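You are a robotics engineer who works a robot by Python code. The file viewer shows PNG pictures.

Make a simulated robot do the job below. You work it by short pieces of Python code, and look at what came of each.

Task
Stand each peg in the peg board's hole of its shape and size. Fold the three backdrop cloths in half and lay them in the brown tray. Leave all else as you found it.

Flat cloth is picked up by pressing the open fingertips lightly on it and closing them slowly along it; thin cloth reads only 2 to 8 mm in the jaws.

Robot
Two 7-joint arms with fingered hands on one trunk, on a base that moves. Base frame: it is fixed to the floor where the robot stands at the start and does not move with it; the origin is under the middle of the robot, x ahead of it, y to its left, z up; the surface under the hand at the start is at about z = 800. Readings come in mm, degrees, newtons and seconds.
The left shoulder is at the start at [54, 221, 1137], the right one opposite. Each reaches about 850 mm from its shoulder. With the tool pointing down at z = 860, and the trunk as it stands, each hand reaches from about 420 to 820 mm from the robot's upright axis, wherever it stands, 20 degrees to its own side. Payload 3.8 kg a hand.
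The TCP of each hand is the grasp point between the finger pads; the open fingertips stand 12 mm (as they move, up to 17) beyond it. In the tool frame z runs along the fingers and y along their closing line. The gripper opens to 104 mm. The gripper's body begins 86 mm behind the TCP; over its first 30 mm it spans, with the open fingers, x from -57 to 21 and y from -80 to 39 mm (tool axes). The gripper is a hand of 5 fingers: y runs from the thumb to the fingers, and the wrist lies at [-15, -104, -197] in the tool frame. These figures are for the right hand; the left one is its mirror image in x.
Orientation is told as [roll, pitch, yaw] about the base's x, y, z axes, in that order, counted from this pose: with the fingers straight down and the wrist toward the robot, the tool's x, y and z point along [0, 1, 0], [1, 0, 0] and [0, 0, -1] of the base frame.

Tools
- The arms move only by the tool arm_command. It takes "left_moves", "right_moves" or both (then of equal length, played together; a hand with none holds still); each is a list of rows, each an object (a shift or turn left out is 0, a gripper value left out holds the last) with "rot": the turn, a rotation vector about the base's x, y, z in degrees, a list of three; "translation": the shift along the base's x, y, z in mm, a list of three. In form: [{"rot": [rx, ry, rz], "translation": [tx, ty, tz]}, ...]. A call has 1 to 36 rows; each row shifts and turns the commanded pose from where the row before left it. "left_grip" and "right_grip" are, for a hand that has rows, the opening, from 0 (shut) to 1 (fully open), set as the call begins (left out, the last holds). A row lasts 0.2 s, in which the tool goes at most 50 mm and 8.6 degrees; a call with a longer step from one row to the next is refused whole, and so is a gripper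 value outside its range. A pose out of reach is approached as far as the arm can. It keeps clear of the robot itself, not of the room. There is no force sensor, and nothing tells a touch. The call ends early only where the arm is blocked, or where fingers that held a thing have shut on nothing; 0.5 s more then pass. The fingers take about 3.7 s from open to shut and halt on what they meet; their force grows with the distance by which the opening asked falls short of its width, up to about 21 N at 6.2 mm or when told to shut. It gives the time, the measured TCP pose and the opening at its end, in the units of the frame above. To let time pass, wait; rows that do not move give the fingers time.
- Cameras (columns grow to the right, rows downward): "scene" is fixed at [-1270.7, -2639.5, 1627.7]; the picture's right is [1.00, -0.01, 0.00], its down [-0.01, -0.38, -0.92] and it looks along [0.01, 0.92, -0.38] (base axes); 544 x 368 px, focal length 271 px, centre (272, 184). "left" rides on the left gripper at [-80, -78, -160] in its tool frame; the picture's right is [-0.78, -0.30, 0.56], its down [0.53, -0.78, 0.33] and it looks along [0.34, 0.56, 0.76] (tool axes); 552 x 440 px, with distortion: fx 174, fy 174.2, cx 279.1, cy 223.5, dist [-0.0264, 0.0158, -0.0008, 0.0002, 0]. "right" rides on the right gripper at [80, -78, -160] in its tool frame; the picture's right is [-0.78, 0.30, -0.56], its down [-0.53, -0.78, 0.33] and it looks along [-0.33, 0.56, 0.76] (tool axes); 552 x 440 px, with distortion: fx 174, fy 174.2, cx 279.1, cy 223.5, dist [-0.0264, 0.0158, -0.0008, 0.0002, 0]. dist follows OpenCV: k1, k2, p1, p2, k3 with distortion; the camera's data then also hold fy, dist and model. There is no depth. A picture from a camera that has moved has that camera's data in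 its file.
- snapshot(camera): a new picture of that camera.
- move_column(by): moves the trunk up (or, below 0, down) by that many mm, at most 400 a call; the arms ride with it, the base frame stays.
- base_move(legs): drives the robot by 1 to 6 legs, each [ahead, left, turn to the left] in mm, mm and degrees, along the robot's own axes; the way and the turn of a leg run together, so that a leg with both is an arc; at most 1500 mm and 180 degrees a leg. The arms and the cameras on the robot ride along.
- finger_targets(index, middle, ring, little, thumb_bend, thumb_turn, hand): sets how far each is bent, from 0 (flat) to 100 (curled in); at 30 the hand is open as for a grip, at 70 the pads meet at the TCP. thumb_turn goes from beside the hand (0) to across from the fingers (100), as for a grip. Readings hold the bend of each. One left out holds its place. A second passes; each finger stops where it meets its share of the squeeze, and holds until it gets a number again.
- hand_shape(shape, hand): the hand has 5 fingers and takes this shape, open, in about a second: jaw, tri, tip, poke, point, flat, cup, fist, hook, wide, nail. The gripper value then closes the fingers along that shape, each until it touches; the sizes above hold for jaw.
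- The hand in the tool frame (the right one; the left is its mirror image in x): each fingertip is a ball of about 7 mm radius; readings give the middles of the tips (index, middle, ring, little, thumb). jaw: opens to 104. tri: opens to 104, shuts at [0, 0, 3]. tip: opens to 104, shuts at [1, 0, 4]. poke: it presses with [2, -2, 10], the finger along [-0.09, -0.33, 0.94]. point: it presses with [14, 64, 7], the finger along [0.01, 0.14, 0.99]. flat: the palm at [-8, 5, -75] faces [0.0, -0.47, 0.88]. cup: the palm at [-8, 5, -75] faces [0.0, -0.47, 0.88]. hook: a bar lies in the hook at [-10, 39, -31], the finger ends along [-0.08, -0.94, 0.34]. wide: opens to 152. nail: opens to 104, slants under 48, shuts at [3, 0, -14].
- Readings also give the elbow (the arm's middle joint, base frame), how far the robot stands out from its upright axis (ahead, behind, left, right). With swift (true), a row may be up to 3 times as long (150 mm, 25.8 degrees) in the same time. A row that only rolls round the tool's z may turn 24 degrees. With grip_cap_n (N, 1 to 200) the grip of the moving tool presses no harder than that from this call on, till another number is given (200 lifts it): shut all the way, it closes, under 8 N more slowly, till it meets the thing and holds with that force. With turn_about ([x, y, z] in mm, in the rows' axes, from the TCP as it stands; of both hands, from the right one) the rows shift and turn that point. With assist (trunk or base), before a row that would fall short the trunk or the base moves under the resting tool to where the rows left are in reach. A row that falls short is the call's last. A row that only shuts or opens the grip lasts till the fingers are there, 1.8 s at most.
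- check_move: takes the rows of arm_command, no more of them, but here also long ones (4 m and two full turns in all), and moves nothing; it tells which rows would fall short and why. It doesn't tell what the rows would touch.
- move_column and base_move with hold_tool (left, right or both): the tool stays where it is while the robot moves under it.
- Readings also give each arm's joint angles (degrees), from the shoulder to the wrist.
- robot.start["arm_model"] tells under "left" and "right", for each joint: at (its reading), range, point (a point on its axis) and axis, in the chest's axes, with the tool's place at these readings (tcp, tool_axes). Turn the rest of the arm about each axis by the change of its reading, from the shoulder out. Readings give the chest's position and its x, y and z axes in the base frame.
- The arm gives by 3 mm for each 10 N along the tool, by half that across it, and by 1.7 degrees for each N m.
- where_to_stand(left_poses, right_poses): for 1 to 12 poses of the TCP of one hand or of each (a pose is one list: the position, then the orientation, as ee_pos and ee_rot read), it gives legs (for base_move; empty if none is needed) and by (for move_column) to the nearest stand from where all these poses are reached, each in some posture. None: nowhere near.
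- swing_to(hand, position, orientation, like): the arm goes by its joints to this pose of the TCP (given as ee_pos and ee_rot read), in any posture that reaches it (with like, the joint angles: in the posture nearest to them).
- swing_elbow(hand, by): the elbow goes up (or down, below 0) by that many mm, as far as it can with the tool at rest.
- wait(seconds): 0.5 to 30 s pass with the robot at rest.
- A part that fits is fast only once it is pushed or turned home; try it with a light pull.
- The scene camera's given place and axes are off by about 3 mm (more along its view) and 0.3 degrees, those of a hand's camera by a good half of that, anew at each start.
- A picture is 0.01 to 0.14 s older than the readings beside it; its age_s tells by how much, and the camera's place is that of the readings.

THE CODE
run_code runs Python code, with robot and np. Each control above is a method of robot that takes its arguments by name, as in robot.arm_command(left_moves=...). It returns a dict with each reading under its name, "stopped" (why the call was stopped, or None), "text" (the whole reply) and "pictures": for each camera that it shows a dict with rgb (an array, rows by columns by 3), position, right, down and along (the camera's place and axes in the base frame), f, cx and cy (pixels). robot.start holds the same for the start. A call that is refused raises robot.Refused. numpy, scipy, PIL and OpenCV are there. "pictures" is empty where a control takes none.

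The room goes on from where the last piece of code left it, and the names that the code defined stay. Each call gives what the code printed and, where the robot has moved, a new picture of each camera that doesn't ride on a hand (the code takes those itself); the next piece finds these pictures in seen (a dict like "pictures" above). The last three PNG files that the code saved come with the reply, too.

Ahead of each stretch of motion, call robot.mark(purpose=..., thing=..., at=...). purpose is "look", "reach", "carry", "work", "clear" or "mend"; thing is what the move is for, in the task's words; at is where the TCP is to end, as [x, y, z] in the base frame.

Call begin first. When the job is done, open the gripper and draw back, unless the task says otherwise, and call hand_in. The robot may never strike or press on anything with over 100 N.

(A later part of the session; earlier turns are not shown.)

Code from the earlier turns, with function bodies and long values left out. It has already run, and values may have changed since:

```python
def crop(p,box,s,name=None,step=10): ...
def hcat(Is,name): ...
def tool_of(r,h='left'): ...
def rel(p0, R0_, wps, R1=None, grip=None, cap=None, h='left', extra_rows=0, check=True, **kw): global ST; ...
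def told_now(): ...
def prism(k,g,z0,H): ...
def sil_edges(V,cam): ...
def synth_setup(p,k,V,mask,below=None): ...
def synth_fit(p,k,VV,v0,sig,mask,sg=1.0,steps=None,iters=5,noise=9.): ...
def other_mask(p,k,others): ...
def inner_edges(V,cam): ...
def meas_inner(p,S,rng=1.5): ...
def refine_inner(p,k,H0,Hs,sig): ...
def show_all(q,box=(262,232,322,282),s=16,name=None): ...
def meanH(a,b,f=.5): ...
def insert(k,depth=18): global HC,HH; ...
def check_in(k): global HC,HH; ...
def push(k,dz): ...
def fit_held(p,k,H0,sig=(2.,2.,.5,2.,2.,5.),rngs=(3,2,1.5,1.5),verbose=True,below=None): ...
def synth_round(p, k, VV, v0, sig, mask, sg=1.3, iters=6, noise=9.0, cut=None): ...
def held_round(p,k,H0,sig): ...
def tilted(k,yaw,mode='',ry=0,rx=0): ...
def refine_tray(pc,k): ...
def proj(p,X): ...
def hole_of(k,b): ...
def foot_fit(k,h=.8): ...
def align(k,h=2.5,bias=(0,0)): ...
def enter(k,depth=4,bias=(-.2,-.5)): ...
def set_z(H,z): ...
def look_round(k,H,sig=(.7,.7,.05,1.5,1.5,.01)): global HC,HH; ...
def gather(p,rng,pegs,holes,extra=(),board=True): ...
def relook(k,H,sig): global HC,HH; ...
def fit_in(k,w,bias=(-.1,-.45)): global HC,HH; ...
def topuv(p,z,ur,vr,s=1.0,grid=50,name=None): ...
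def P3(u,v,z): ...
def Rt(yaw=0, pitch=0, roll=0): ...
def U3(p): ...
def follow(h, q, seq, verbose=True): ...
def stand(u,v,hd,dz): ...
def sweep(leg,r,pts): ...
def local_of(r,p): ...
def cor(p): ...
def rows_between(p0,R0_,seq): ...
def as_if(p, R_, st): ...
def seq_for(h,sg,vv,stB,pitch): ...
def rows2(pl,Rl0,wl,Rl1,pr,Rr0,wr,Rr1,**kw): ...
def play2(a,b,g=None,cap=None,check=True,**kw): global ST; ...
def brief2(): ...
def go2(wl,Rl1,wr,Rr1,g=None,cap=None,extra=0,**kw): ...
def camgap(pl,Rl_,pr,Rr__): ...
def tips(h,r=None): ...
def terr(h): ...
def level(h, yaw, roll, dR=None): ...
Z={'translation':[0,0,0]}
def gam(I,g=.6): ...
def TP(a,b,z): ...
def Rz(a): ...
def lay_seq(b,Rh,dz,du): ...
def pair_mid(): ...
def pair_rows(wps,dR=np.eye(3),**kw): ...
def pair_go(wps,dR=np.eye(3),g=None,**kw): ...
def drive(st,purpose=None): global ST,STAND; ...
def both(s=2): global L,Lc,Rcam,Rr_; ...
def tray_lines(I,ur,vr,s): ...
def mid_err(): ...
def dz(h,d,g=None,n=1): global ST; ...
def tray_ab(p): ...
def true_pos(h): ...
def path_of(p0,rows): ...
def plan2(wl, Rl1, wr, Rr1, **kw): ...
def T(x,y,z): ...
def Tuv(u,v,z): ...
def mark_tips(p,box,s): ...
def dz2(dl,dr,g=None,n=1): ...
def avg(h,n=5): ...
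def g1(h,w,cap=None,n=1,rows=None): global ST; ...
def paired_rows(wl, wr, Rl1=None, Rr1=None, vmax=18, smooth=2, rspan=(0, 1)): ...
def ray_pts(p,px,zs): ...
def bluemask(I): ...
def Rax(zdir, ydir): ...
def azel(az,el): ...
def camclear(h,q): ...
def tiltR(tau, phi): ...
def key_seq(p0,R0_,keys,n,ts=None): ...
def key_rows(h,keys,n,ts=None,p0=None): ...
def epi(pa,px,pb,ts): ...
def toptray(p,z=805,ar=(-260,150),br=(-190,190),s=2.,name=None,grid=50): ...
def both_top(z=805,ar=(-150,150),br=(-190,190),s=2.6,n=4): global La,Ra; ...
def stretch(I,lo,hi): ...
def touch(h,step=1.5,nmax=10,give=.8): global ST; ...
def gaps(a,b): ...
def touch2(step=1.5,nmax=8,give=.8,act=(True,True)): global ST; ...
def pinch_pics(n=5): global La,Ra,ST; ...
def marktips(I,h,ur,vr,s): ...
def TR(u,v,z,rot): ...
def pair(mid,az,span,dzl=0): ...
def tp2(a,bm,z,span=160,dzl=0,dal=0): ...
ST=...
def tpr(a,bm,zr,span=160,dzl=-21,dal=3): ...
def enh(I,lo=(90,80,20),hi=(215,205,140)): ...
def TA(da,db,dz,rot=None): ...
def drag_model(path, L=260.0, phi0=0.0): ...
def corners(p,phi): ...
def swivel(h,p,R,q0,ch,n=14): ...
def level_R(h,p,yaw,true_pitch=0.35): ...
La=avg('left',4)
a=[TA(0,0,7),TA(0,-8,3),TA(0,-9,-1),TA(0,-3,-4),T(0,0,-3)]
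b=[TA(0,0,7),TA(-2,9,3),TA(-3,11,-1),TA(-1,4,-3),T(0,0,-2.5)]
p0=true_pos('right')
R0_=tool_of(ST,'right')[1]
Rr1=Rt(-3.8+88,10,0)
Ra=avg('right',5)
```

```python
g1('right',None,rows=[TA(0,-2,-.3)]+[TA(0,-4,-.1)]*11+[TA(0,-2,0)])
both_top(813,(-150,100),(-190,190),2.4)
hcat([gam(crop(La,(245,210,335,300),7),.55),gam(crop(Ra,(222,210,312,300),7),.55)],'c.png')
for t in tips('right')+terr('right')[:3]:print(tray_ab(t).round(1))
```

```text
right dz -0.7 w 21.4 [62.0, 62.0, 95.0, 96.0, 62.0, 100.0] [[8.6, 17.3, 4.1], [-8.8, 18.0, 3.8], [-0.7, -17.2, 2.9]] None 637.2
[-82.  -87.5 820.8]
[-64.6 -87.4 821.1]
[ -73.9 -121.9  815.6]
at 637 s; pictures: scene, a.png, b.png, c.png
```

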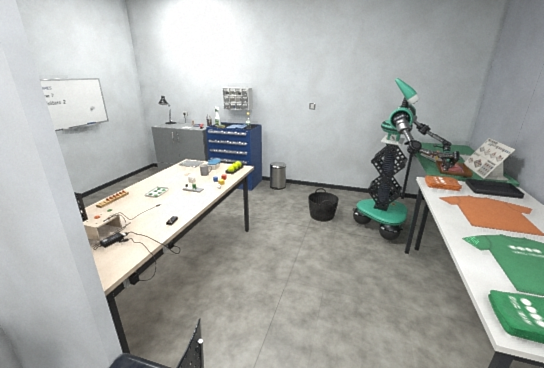

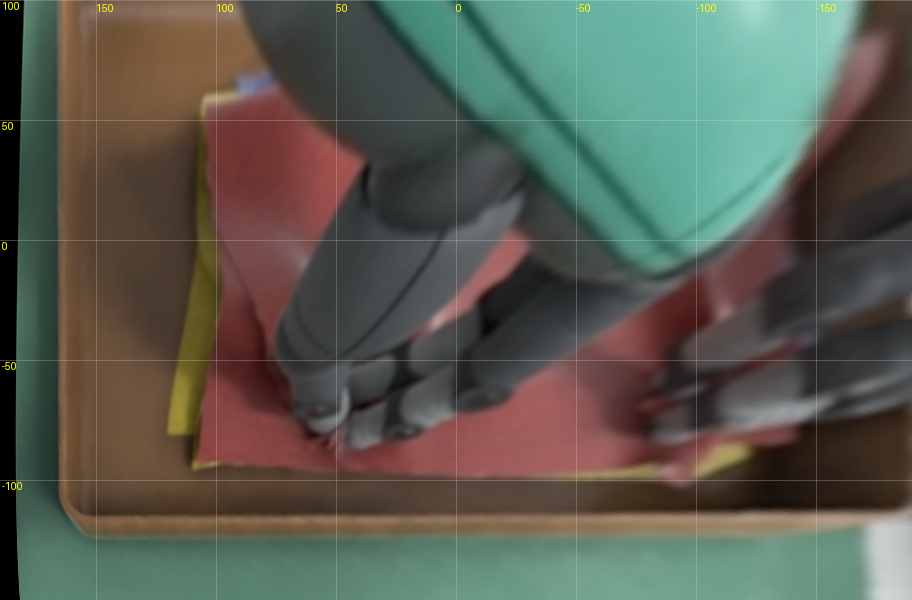

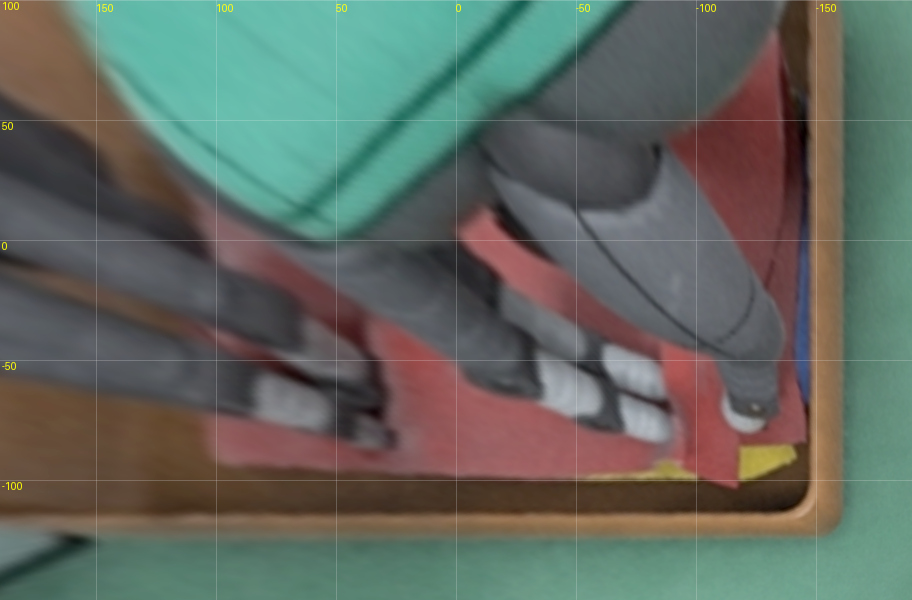

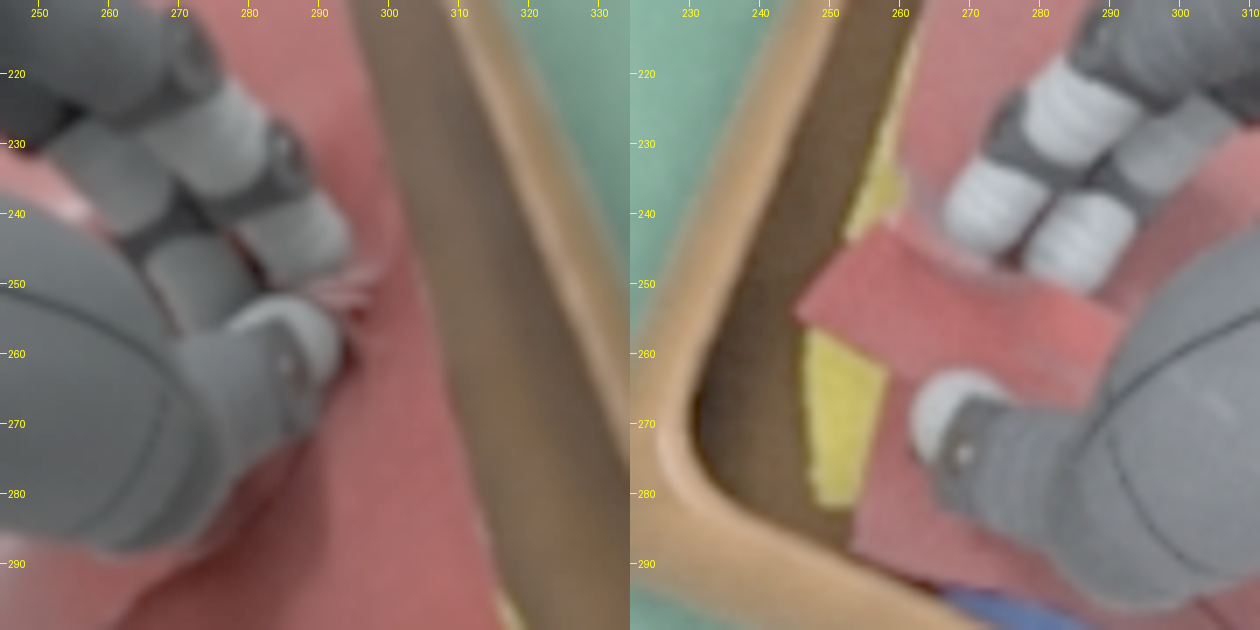

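```python
robot.mark(purpose='mend',thing='red backdrop cloth, top right corner',at=[float(v) for v in TP(-76,-92,825)])
p0=true_pos('right');R0_=tool_of(ST,'right')[1];Rr1=Rt(-3.8+88,0,0);print(tray_ab(p0))
rel(p0,R0_,[p0+np.array([0,0,16.]),TP(-76,-92,836)],Rr1,grip=24,cap=10,h='right',vmax=8,rspan=(.3,1),blend=6)
La=avg('left',6);Ra=avg('right',6)
gam(crop(Ra,(222,210,312,300),9),.55).save('c.png')
gam(toptray(Ra,815,(-130,100),(-170,130),3),.7).save('b.png')
c=proj(La,true_pos('right')).astype(int);gam(crop(La,(c[0]-30,c[1]-25,c[0]+30,c[1]+35),14),.5).save('a.png')
for t in tips('right')+terr('right')[:3]:print(tray_ab(t).round(1))
```

```text
[ -74.01 -105.52  821.6 ]
t 638.7 right [323.2, -382.0, 831.0] [0.0, 0.2, 65.4] w 20.7 q [37.0, 36.4, -42.3, 81.8, 82.8, -77.1, -73.4] elb [-31.1, -440.0, 1052.9] chest z 1247.1  
[-85.7 -74.2 829.6]
[-66.8 -75.7 829.5]
[ -77.9 -114.4  830.9]
at 639 s; pictures: scene, c.png, b.png, a.png
```

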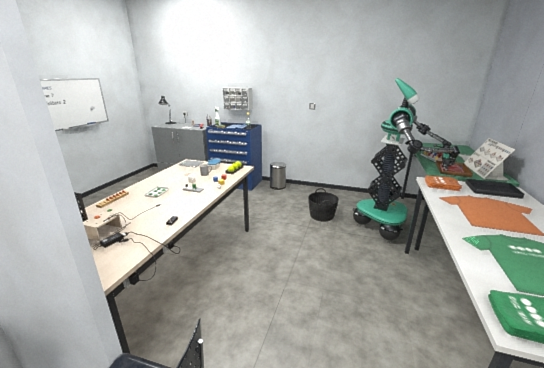

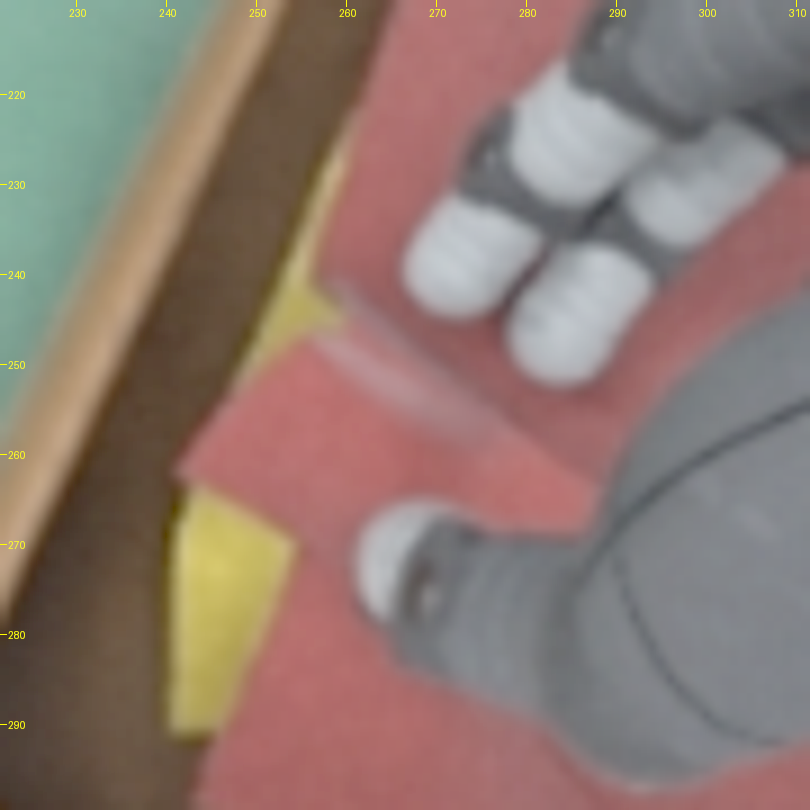

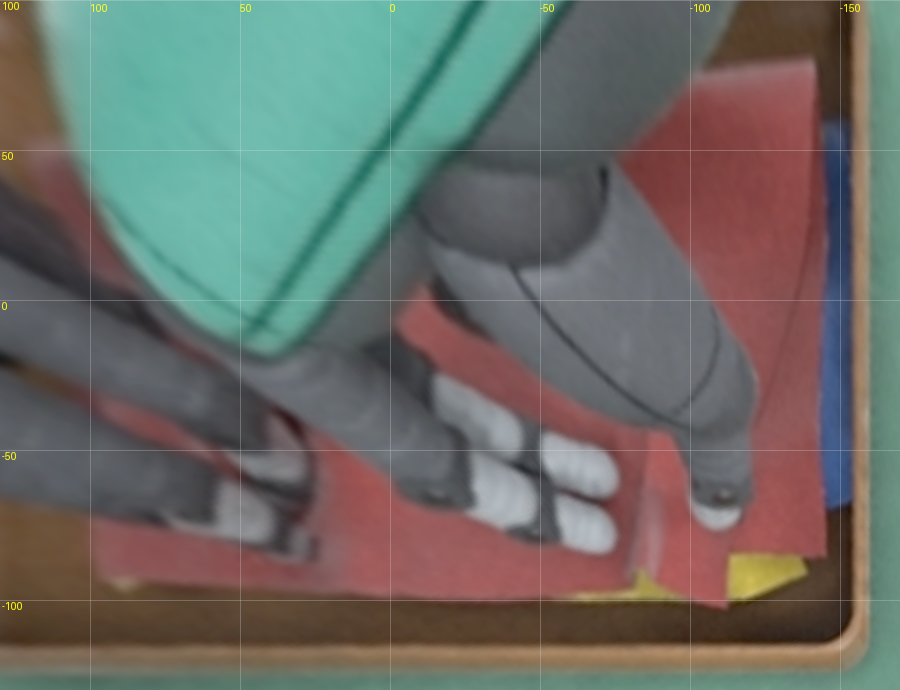

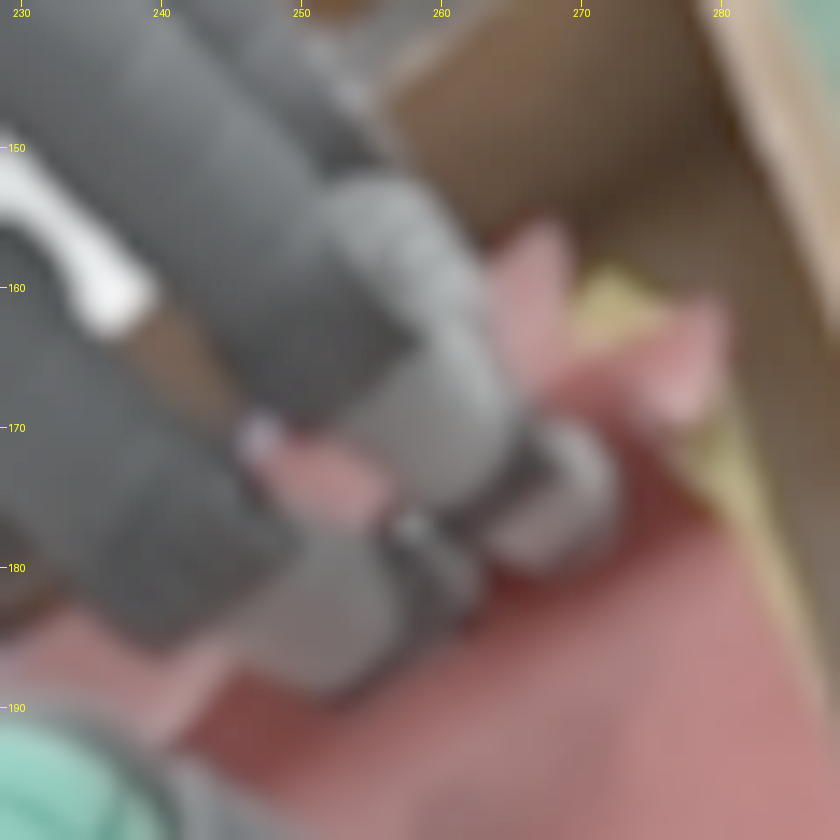

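```python
g1('right',None,rows=[TA(-1,4,-2),TA(0,3,-4),T(0,0,-4.5),T(0,0,-1.5)])
g1('right',0,cap=10,n=3)
g1('right',None,rows=[T(0,0,4),T(0,0,5)])
La=avg('left',6);Ra=avg('right',6)
gam(crop(Ra,(222,210,312,300),9),.55).save('c.png')
gam(toptray(Ra,815,(-130,100),(-170,130),3),.7).save('b.png')
c=proj(La,true_pos('right')).astype(int);gam(crop(La,(c[0]-30,c[1]-25,c[0]+30,c[1]+35),14),.5).save('a.png')
print(tray_ab(true_pos('left')),tray_ab(true_pos('right')))
```

```text
right dz -12.4 w 21.1 [60.0, 61.0, 95.0, 96.0, 62.0, 100.0] [[9.4, 19.5, 4.1], [-9.5, 18.7, 4.2], [0.1, -20.4, 2.9]] None 640.0
right dz 0.4 w 0.0 [66.0, 69.0, 100.0, 100.0, 70.0, 100.0] [[9.9, 5.0, 5.2], [-8.9, 5.1, 5.3], [0.0, -8.6, 2.9]] None 642.3
right dz 8.6 w 0.0 [66.0, 69.0, 100.0, 100.0, 70.0, 100.0] [[9.9, 5.0, 5.2], [-9.1, 7.1, 4.5], [0.0, -8.6, 2.9]] None 643.2
[-72.19  48.26 815.74] [-77.74 -86.66 830.37]
at 643 s; pictures: scene, c.png, b.png, a.png
```

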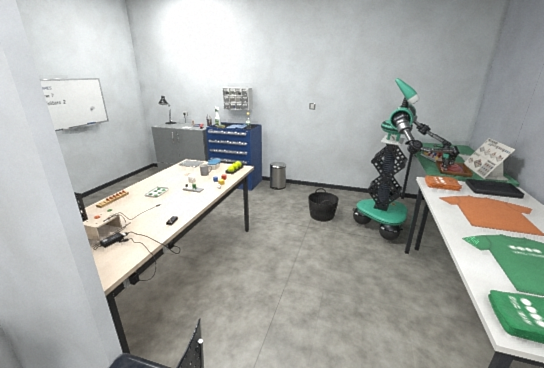

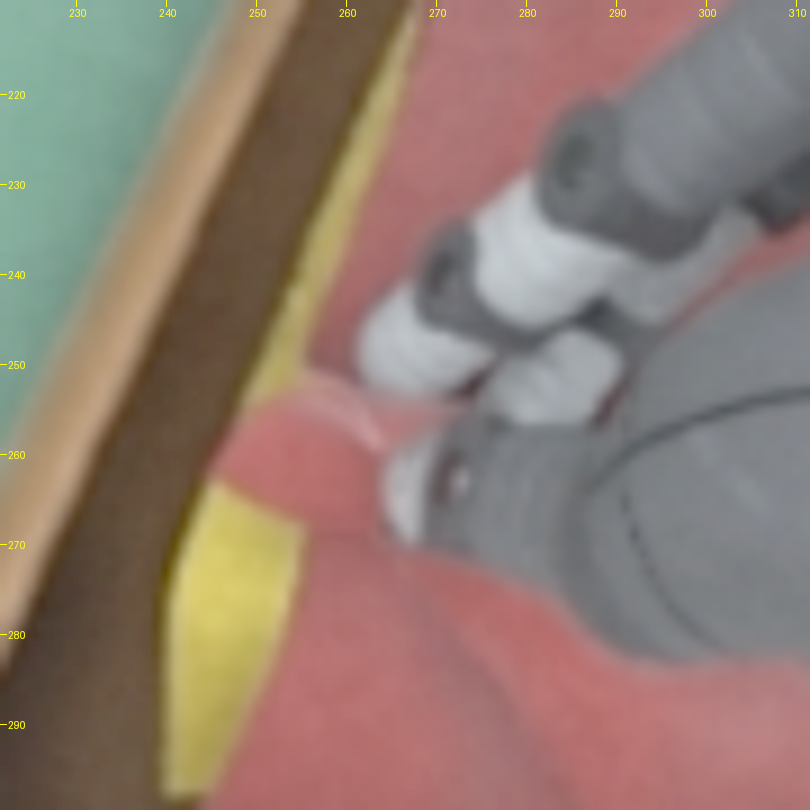

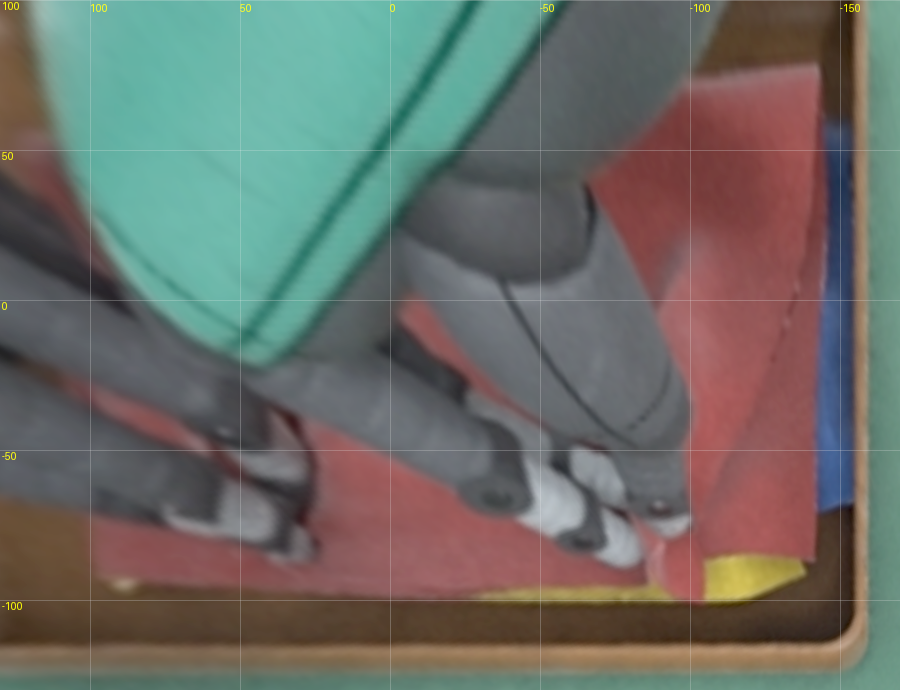

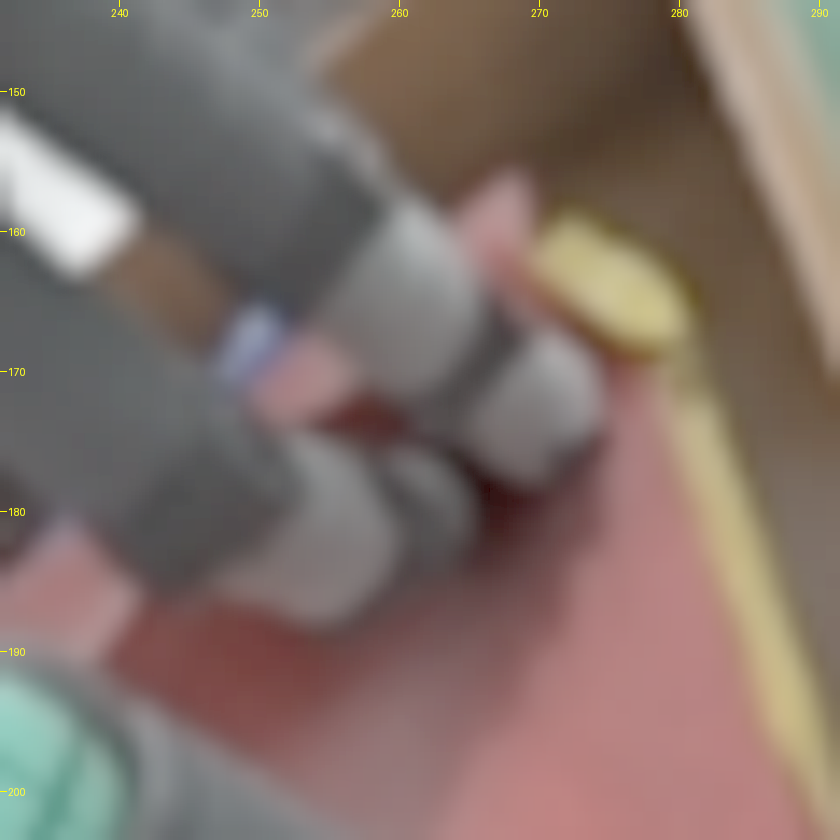

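```python
W=[(TP(-72,47,827),TP(-76,-90,833)),(TP(-72,39,827),TP(-71,-115,833)),(TP(-72,39,820),TP(-71,-114,826))]
a,b=paired_rows([w[0] for w in W],[w[1] for w in W],None,None,vmax=7,smooth=1)
play2(a,b)
La=avg('left',6);Ra=avg('right',6)
hcat([gam(crop(La,(245,210,335,300),7),.55),gam(crop(Ra,(222,210,312,300),7),.55)],'c.png')
gam(toptray(Ra,815,(-130,100),(-170,130),3),.7).save('b.png')
gam(toptray(La,812,(-130,100),(-170,150),3),.7).save('a.png')
print(tray_ab(true_pos('left')),tray_ab(true_pos('right')))
```

```text
span [136. 136. 137. 140. 145. 149. 154. 153. 153.]
left uvz [ 449.6 -121.2  822.7] rpy [0.2, -5.0, -108.6] w 5.5 q [ 51.  32. -73.  88.  79. -45. -37.] elb [ 304.  280. 1076.] bend [70.0, 70.0, 100.0, 100.0, 68.0, 100.0]
right uvz [ 433.6 -278.7  823.4] rpy [0.1, 0.1, 65.4] w 0.0 q [ 38.  36. -41.  78.  84. -78. -77.] elb [ 114. -427. 1055.] bend [68.0, 70.0, 100.0, 100.0, 70.0, 100.0]
t 645.1 chest z 1247.1 out [540.0, 390.0, 430.0, 460.0] 
[-72.17  40.16 816.74] [ -70.43 -114.09  826.12]
at 645 s; pictures: scene, c.png, b.png, a.png
```

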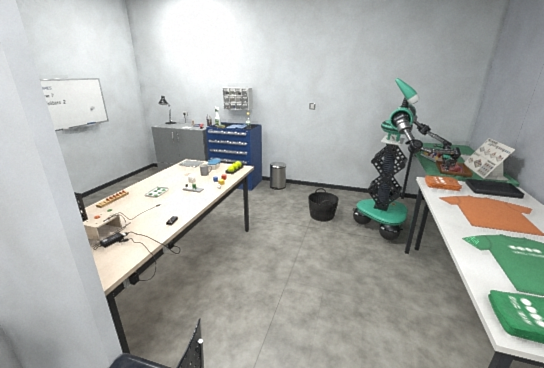

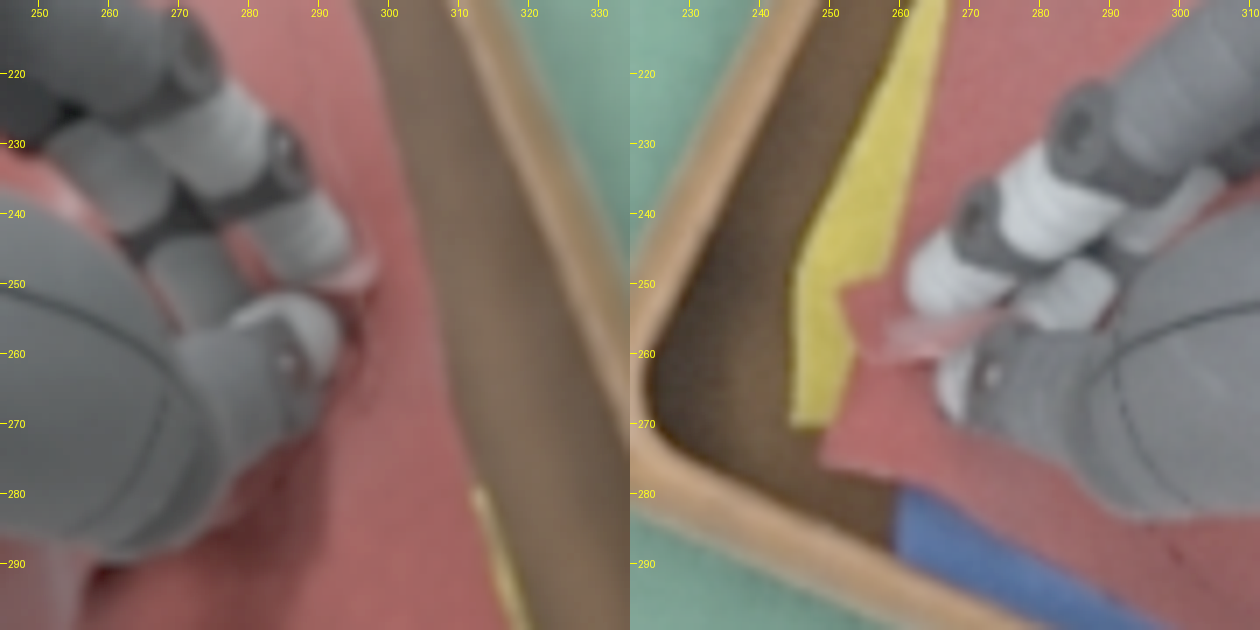

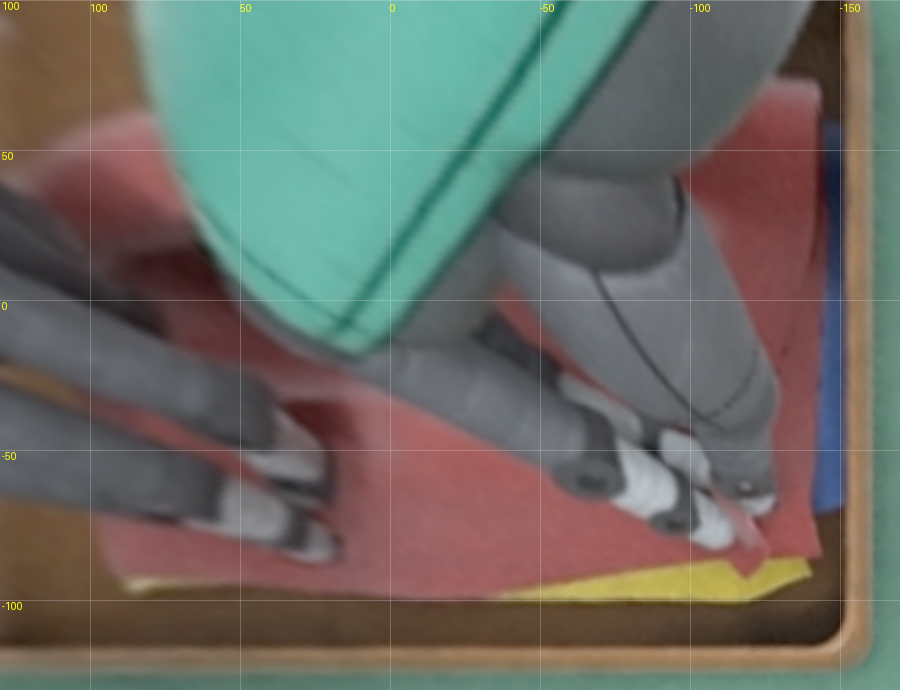

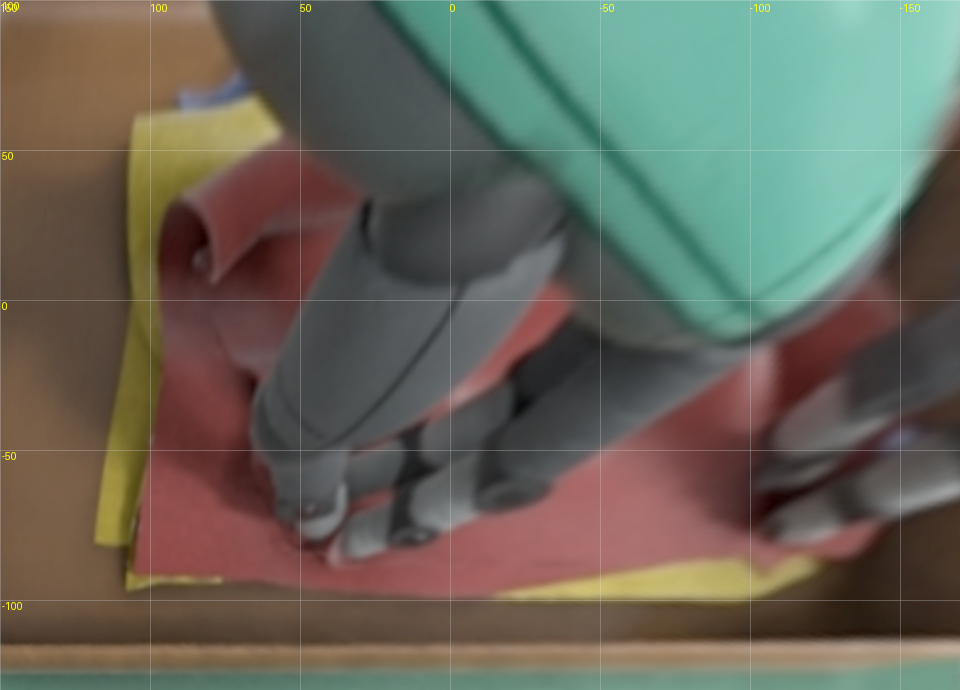

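```python
robot.mark(purpose='mend',thing='red backdrop cloth',at=[float(v) for v in TP(75,70,945)])
W=[(TP(-62,56,846),TP(-60,-92,850)),(TP(0,68,910),TP(0,-79,908)),(TP(74,68,950),TP(74,-78,942))]
a,b=paired_rows([w[0] for w in W],[w[1] for w in W],Rt(-3.8-68),Rt(-3.8+68),vmax=13)
if gaps(a,b)>90:play2(a,b)
both_top(814,(-150,150),(-190,190),2.2)
hcat([gam(crop(La,(245,210,335,300),7),.55),gam(crop(Ra,(222,210,312,300),7),.55)],'c.png')
print(tray_ab(true_pos('left')),tray_ab(true_pos('right')))
```

```text
span [155. 154. 152. 150. 149. 148. 148. 148. 147. 147. 147. 147. 147. 147. 147. 146. 146. 146. 146.]
camgap [317, 312, 305, 300, 295, 290, 285, 280, 275, 270, 265, 260, 255, 250, 245, 240, 237, 235]
left uvz [ 597.3 -103.8  954.8] rpy [0.0, 0.1, -90.7] w 5.5 q [ 69.  26. -67.  70.  80. -59. -24.] elb [ 352.  238. 1145.] bend [70.0, 70.0, 100.0, 100.0, 68.0, 100.0]
right uvz [ 580.7 -252.   938.4] rpy [0.0, 0.0, 45.7] w 0.0 q [ 61.  20. -42.  54.  77. -77. -59.] elb [ 221. -371. 1117.] bend [68.0, 69.0, 100.0, 100.0, 70.0, 100.0]
t 649.2 chest z 1247.1 out [670.0, 390.0, 400.0, 380.0] 
[ 76.24  67.44 946.43] [ 74.11 -77.45 941.22]
at 649 s; pictures: scene, a.png, b.png, c.png
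```

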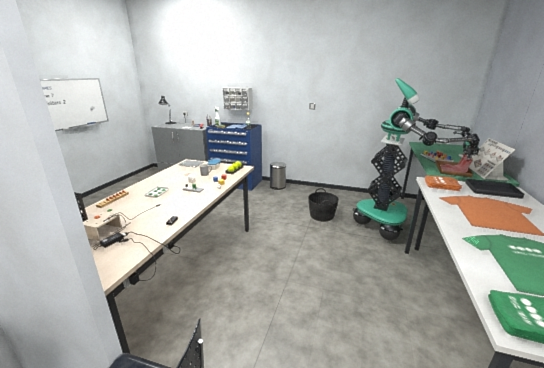

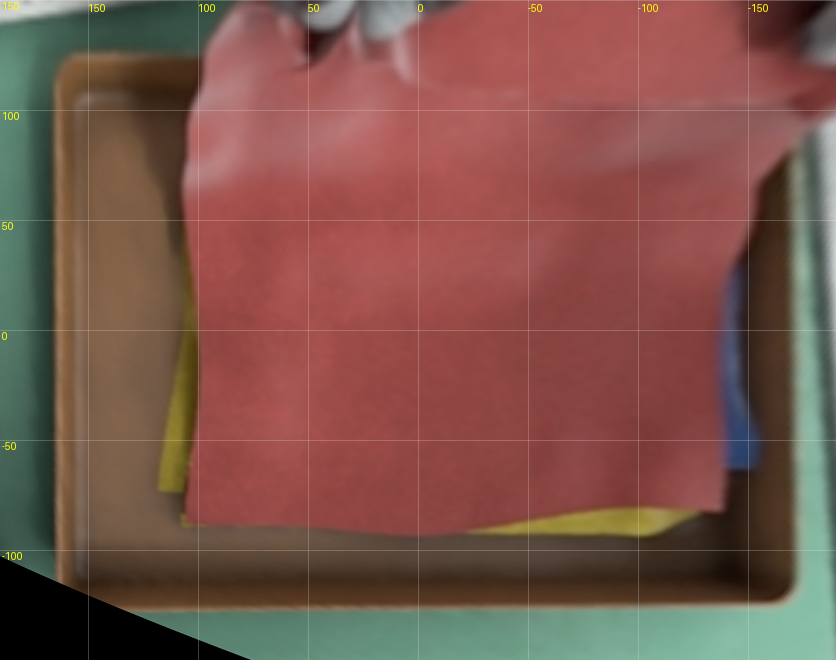

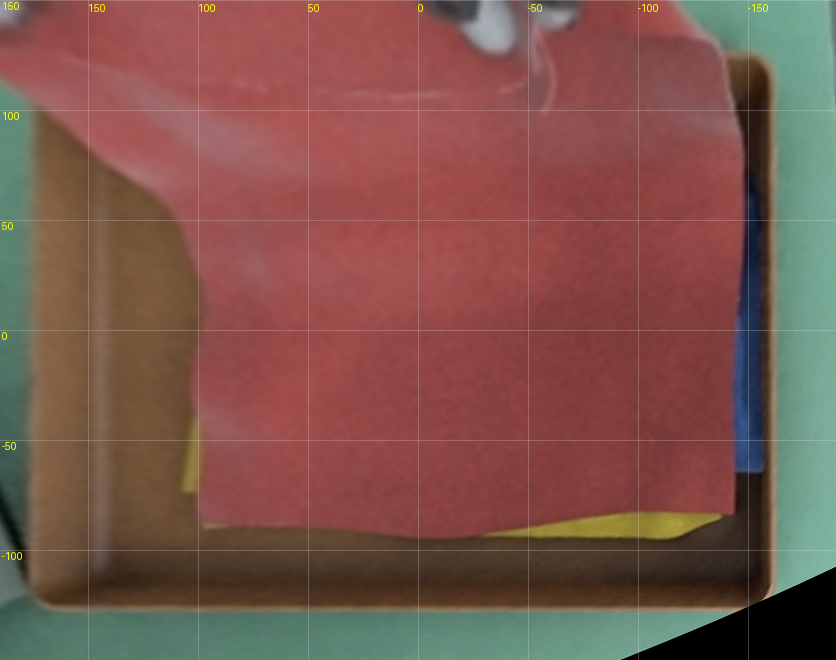

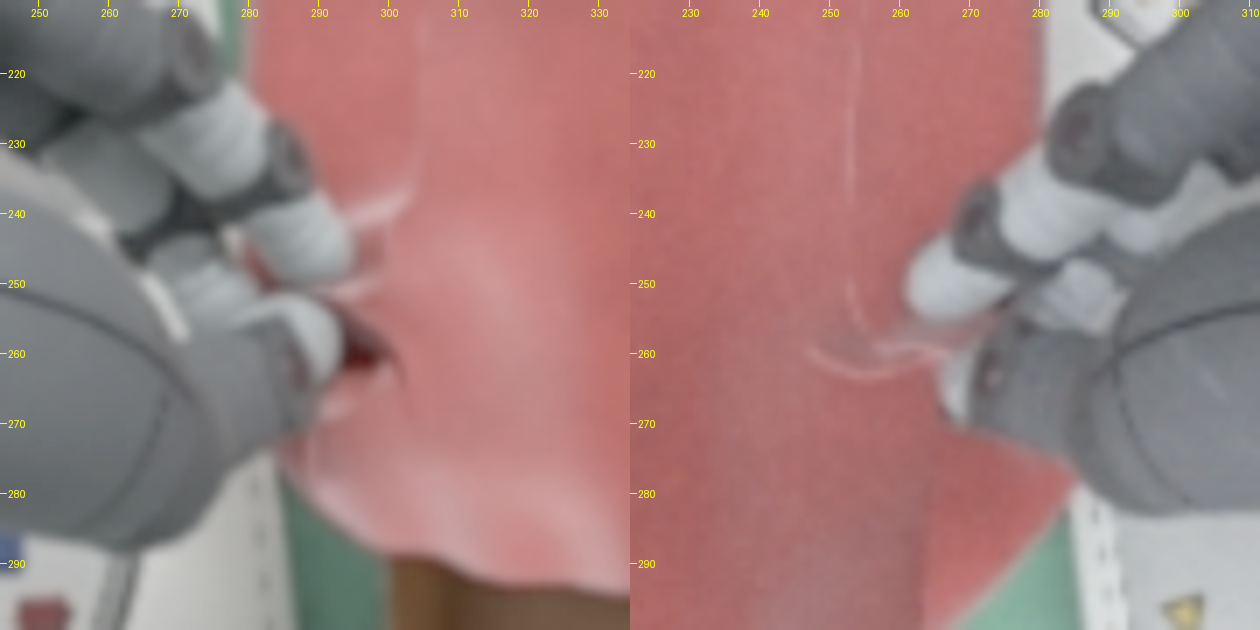

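```python
W=[tpr(62,-6,908,148,5,0),tpr(28,-6,876,151,3,0),tpr(-15,-6,858,153,0,0),tpr(-68,-7,848,154,-3,-3)]
robot.mark(purpose='work',thing='red backdrop cloth: fold it in half',at=[float(v) for v in W[-1][0]])
a,b=paired_rows([w[0] for w in W],[w[1] for w in W],Rt(-3.8-84),Rt(-3.8+86),vmax=12)
if gaps(a,b)>90:play2(a,b)
both_top(816,(-150,150),(-190,190),2.2)
hcat([gam(crop(La,(245,210,335,300),7),.55),gam(crop(Ra,(222,210,312,300),7),.55)],'c.png')
print(tray_ab(true_pos('left')),tray_ab(true_pos('right')))
```

```text
span [145. 145. 146. 147. 148. 149. 150. 150. 151. 151. 152. 152. 153. 153. 153. 154. 154. 154. 154.]
camgap [237, 240, 245, 249, 254, 258, 263, 267, 271, 275, 279, 283, 286, 290, 293, 297, 299, 300]
left uvz [450.1 -90.7 853.9] rpy [-0.1, 0.1, -106.3] w 2.7 q [ 55.  38. -74.  95.  76. -50. -27.] elb [ 310.  303. 1099.] bend [70.0, 70.0, 100.0, 100.0, 69.0, 100.0]
right uvz [ 438.1 -249.2  844.8] rpy [0.0, 0.1, 63.5] w 0.0 q [ 38.  36. -43.  83.  82. -77. -70.] elb [ 118. -426. 1056.] bend [68.0, 70.0, 100.0, 100.0, 70.0, 100.0]
t 653.2 chest z 1247.0 out [540.0, 390.0, 450.0, 450.0] 
[-73.2   70.77 847.75] [-68.28 -84.44 847.58]
at 653 s; pictures: scene, a.png, b.png, c.png
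```

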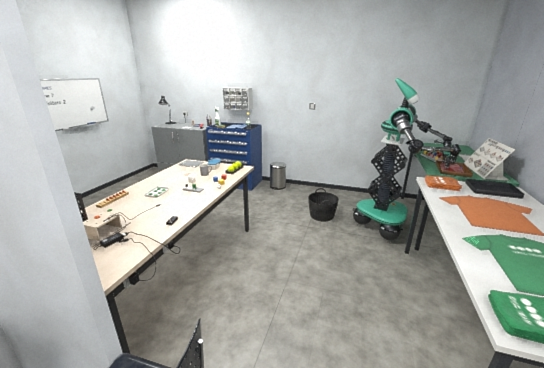

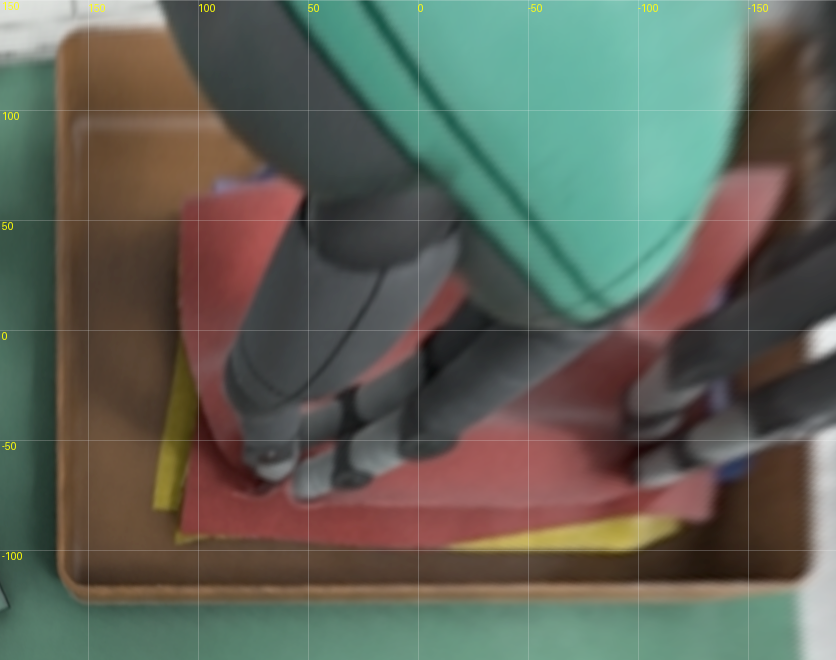

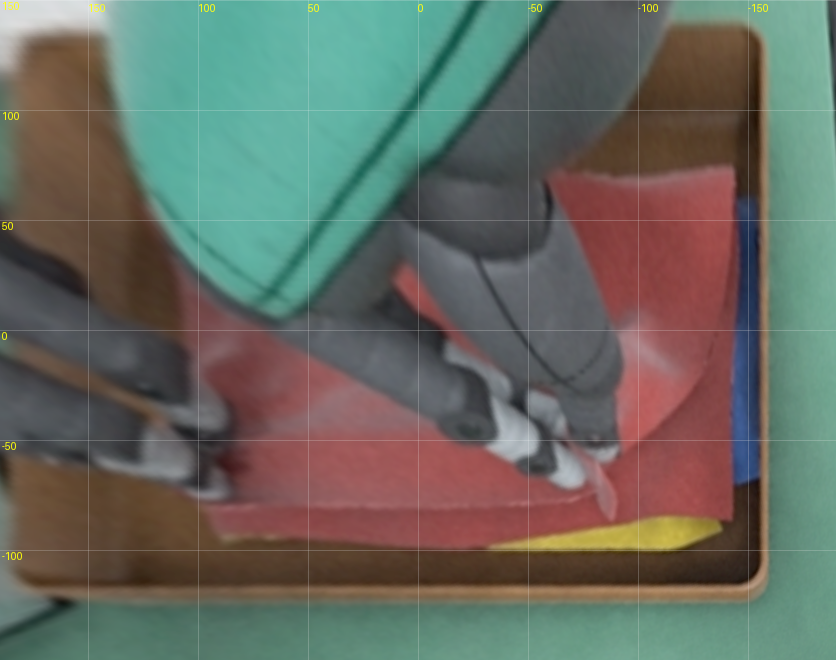

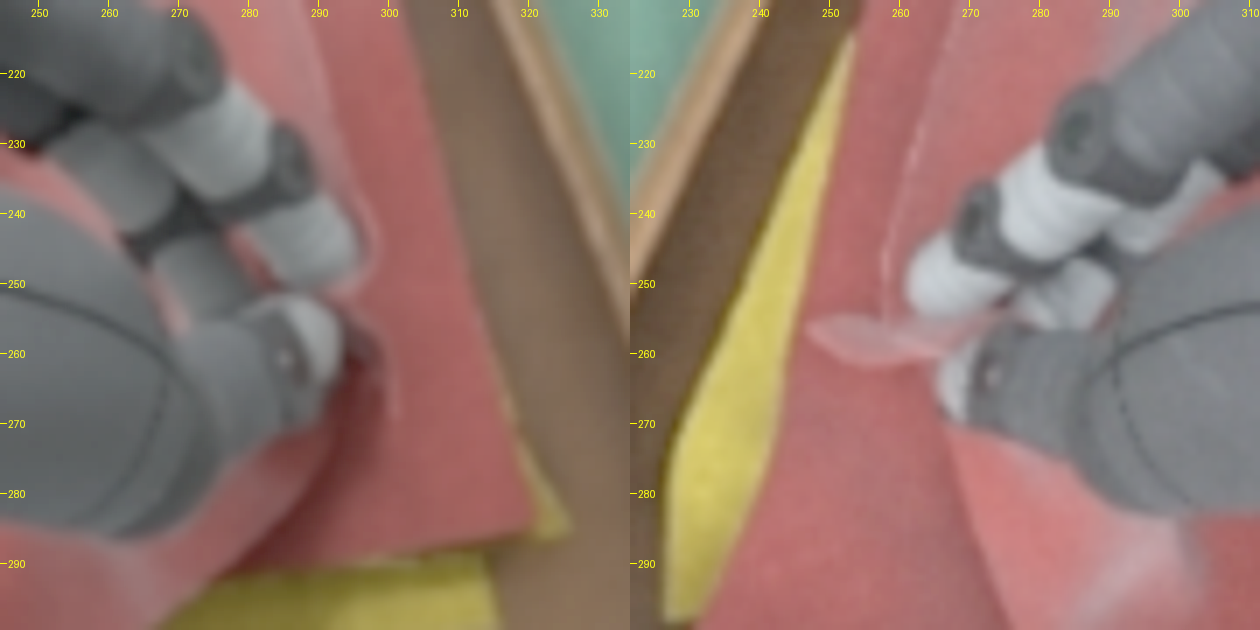

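```python
play2([TA(-3,1,-4),TA(-2,1,-7),TA(0,0,-4)],[TA(-1,1,-1),TA(-1,1,-1),TA(0,0,0)],check=False)
g1('left',46,cap=10,rows=[TA(0,3,0),TA(0,4,0),TA(0,4,0),TA(0,4,0),TA(0,4,0),TA(0,2,0),Z])
both_top(814,(-130,100),(-170,170),2.8)
c=proj(Ra,true_pos('left')).astype(int)
hcat([gam(crop(La,(250,205,340,295),8),.5),gam(crop(Ra,(c[0]-30,c[1]-20,c[0]+25,c[1]+40),12),.5)],'c.png')
print(tray_ab(true_pos('left')),tray_ab(true_pos('right')))
```

```text
left uvz [445.7 -89.  838.1] rpy [-0.2, 0.1, -106.3] w 2.7 q [ 54.  37. -75.  95.  75. -49. -28.] elb [ 306.  303. 1093.] bend [70.0, 70.0, 100.0, 100.0, 69.0, 100.0]
right uvz [ 437.1 -247.3  843.3] rpy [0.0, 0.1, 63.5] w 0.0 q [ 38.  36. -43.  83.  82. -76. -69.] elb [ 117. -426. 1055.] bend [68.0, 70.0, 100.0, 100.0, 70.0, 100.0]
t 654.1 chest z 1247.0 out [540.0, 390.0, 450.0, 450.0] 
left dz 0.2 w 44.9 [52.0, 52.0, 95.0, 96.0, 51.0, 100.0] [[-8.2, 29.2, 3.9], [9.8, 30.5, 4.0], [-0.3, -31.3, 2.4]] None 655.8
[-78.87  93.35 832.32] [-69.52 -82.79 846.18]
at 656 s; pictures: scene, a.png, b.png, c.png
```

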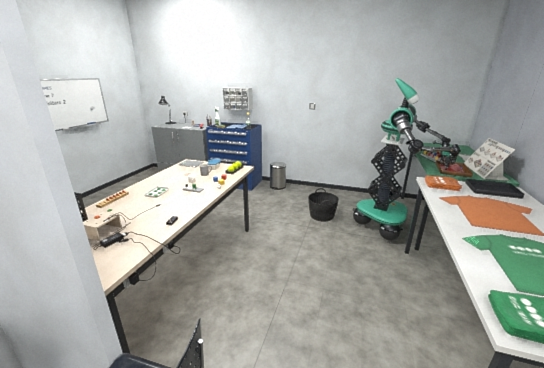

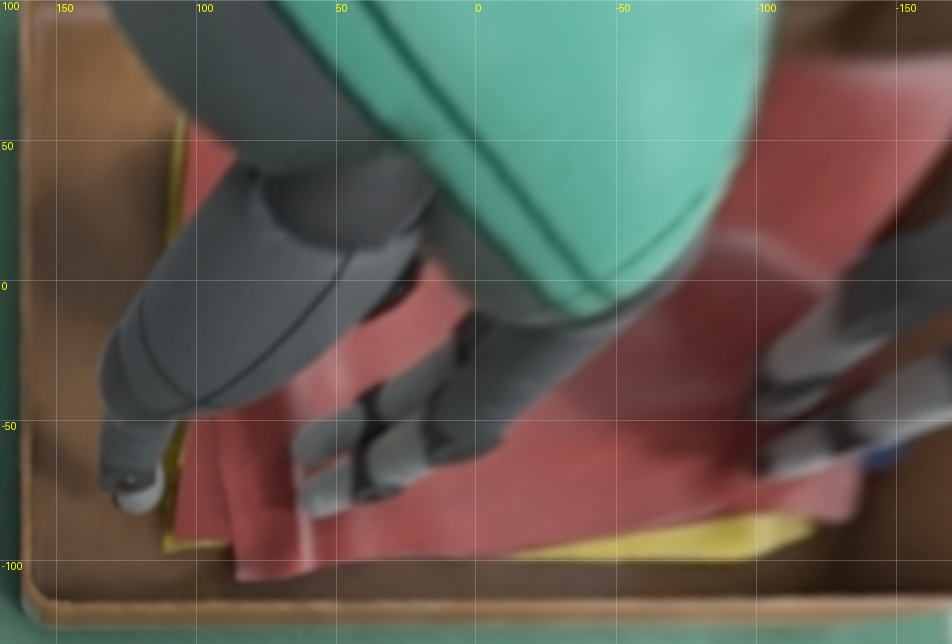

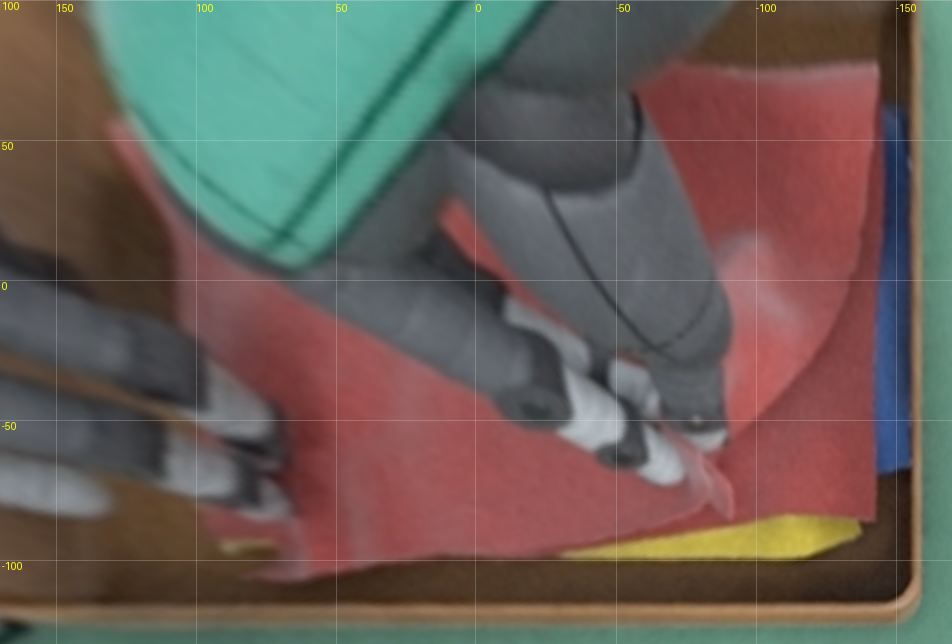

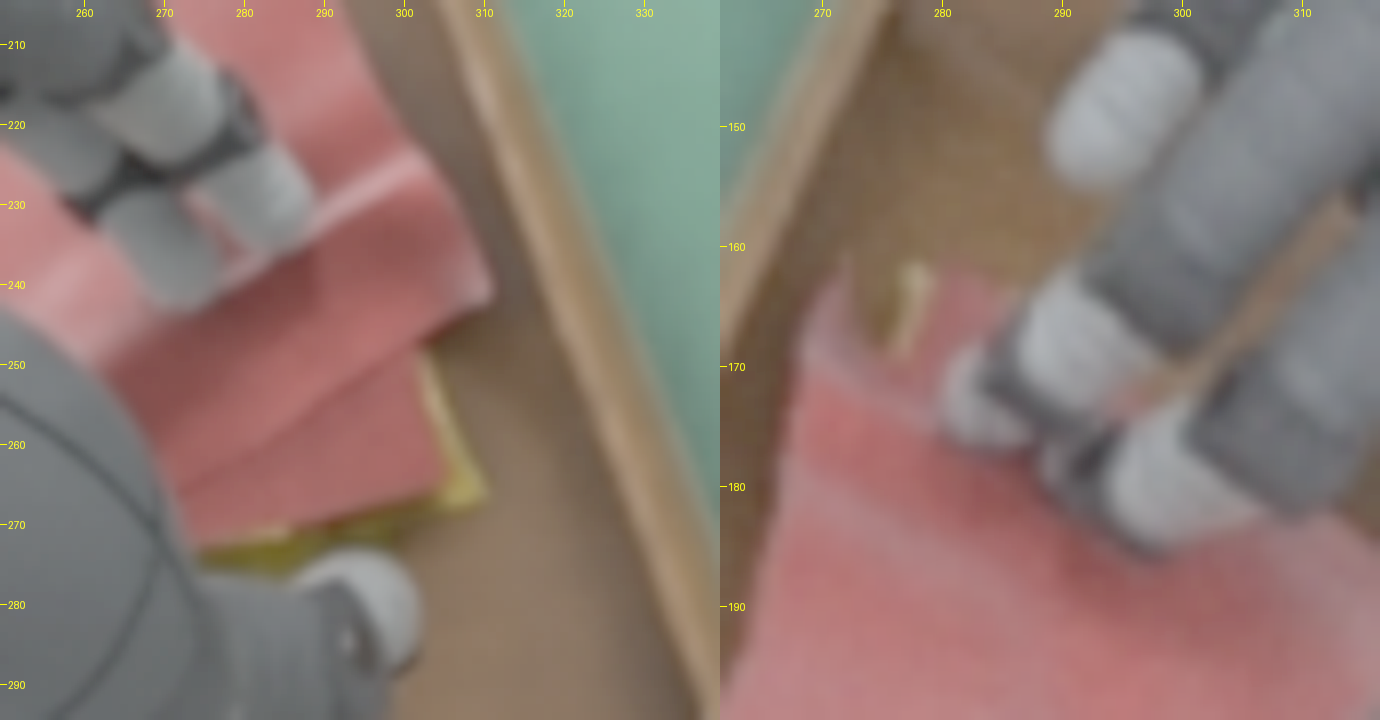

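```python
robot.mark(purpose='work',thing='red backdrop cloth: smooth its corners',at=[float(v) for v in TP(-84,55,826)])
p0=true_pos('left');R0_=tool_of(ST,'left')[1];Rl1=Rt(-3.8-86,9,0)
rel(p0,R0_,[p0+np.array([0,0,14.]),TP(-84,56,846),TP(-84,56,824)],Rl1,grip=22,cap=10,h='left',vmax=10,rspan=(.1,.7),blend=8)
touch('left',step=1.4,nmax=7,give=1.4)
both_top(812,(-130,100),(-170,170),2.8)
gam(crop(La,(250,205,340,295),8),.5).save('c.png')
for t in tips('left')+terr('left')[:3]:print(tray_ab(t).round(1))
```

```text
t 658.2 left [382.5, -239.7, 830.0] [0.1, -9.3, -108.6] w 22.2 q [47.9, 37.8, -71.5, 93.0, 83.5, -41.3, -40.9] elb [373.9, 198.9, 1076.8] chest z 1247.0  
828.6 0.0 | 827.3 0.1 | 826.1 0.3 | 825.4 1.0 | 824.9 1.9 | 
[-89.8  36.8 817.5]
[-73.2  38.  818.2]
[-84.6  73.  813.1]
at 661 s; pictures: scene, a.png, b.png, c.png
```

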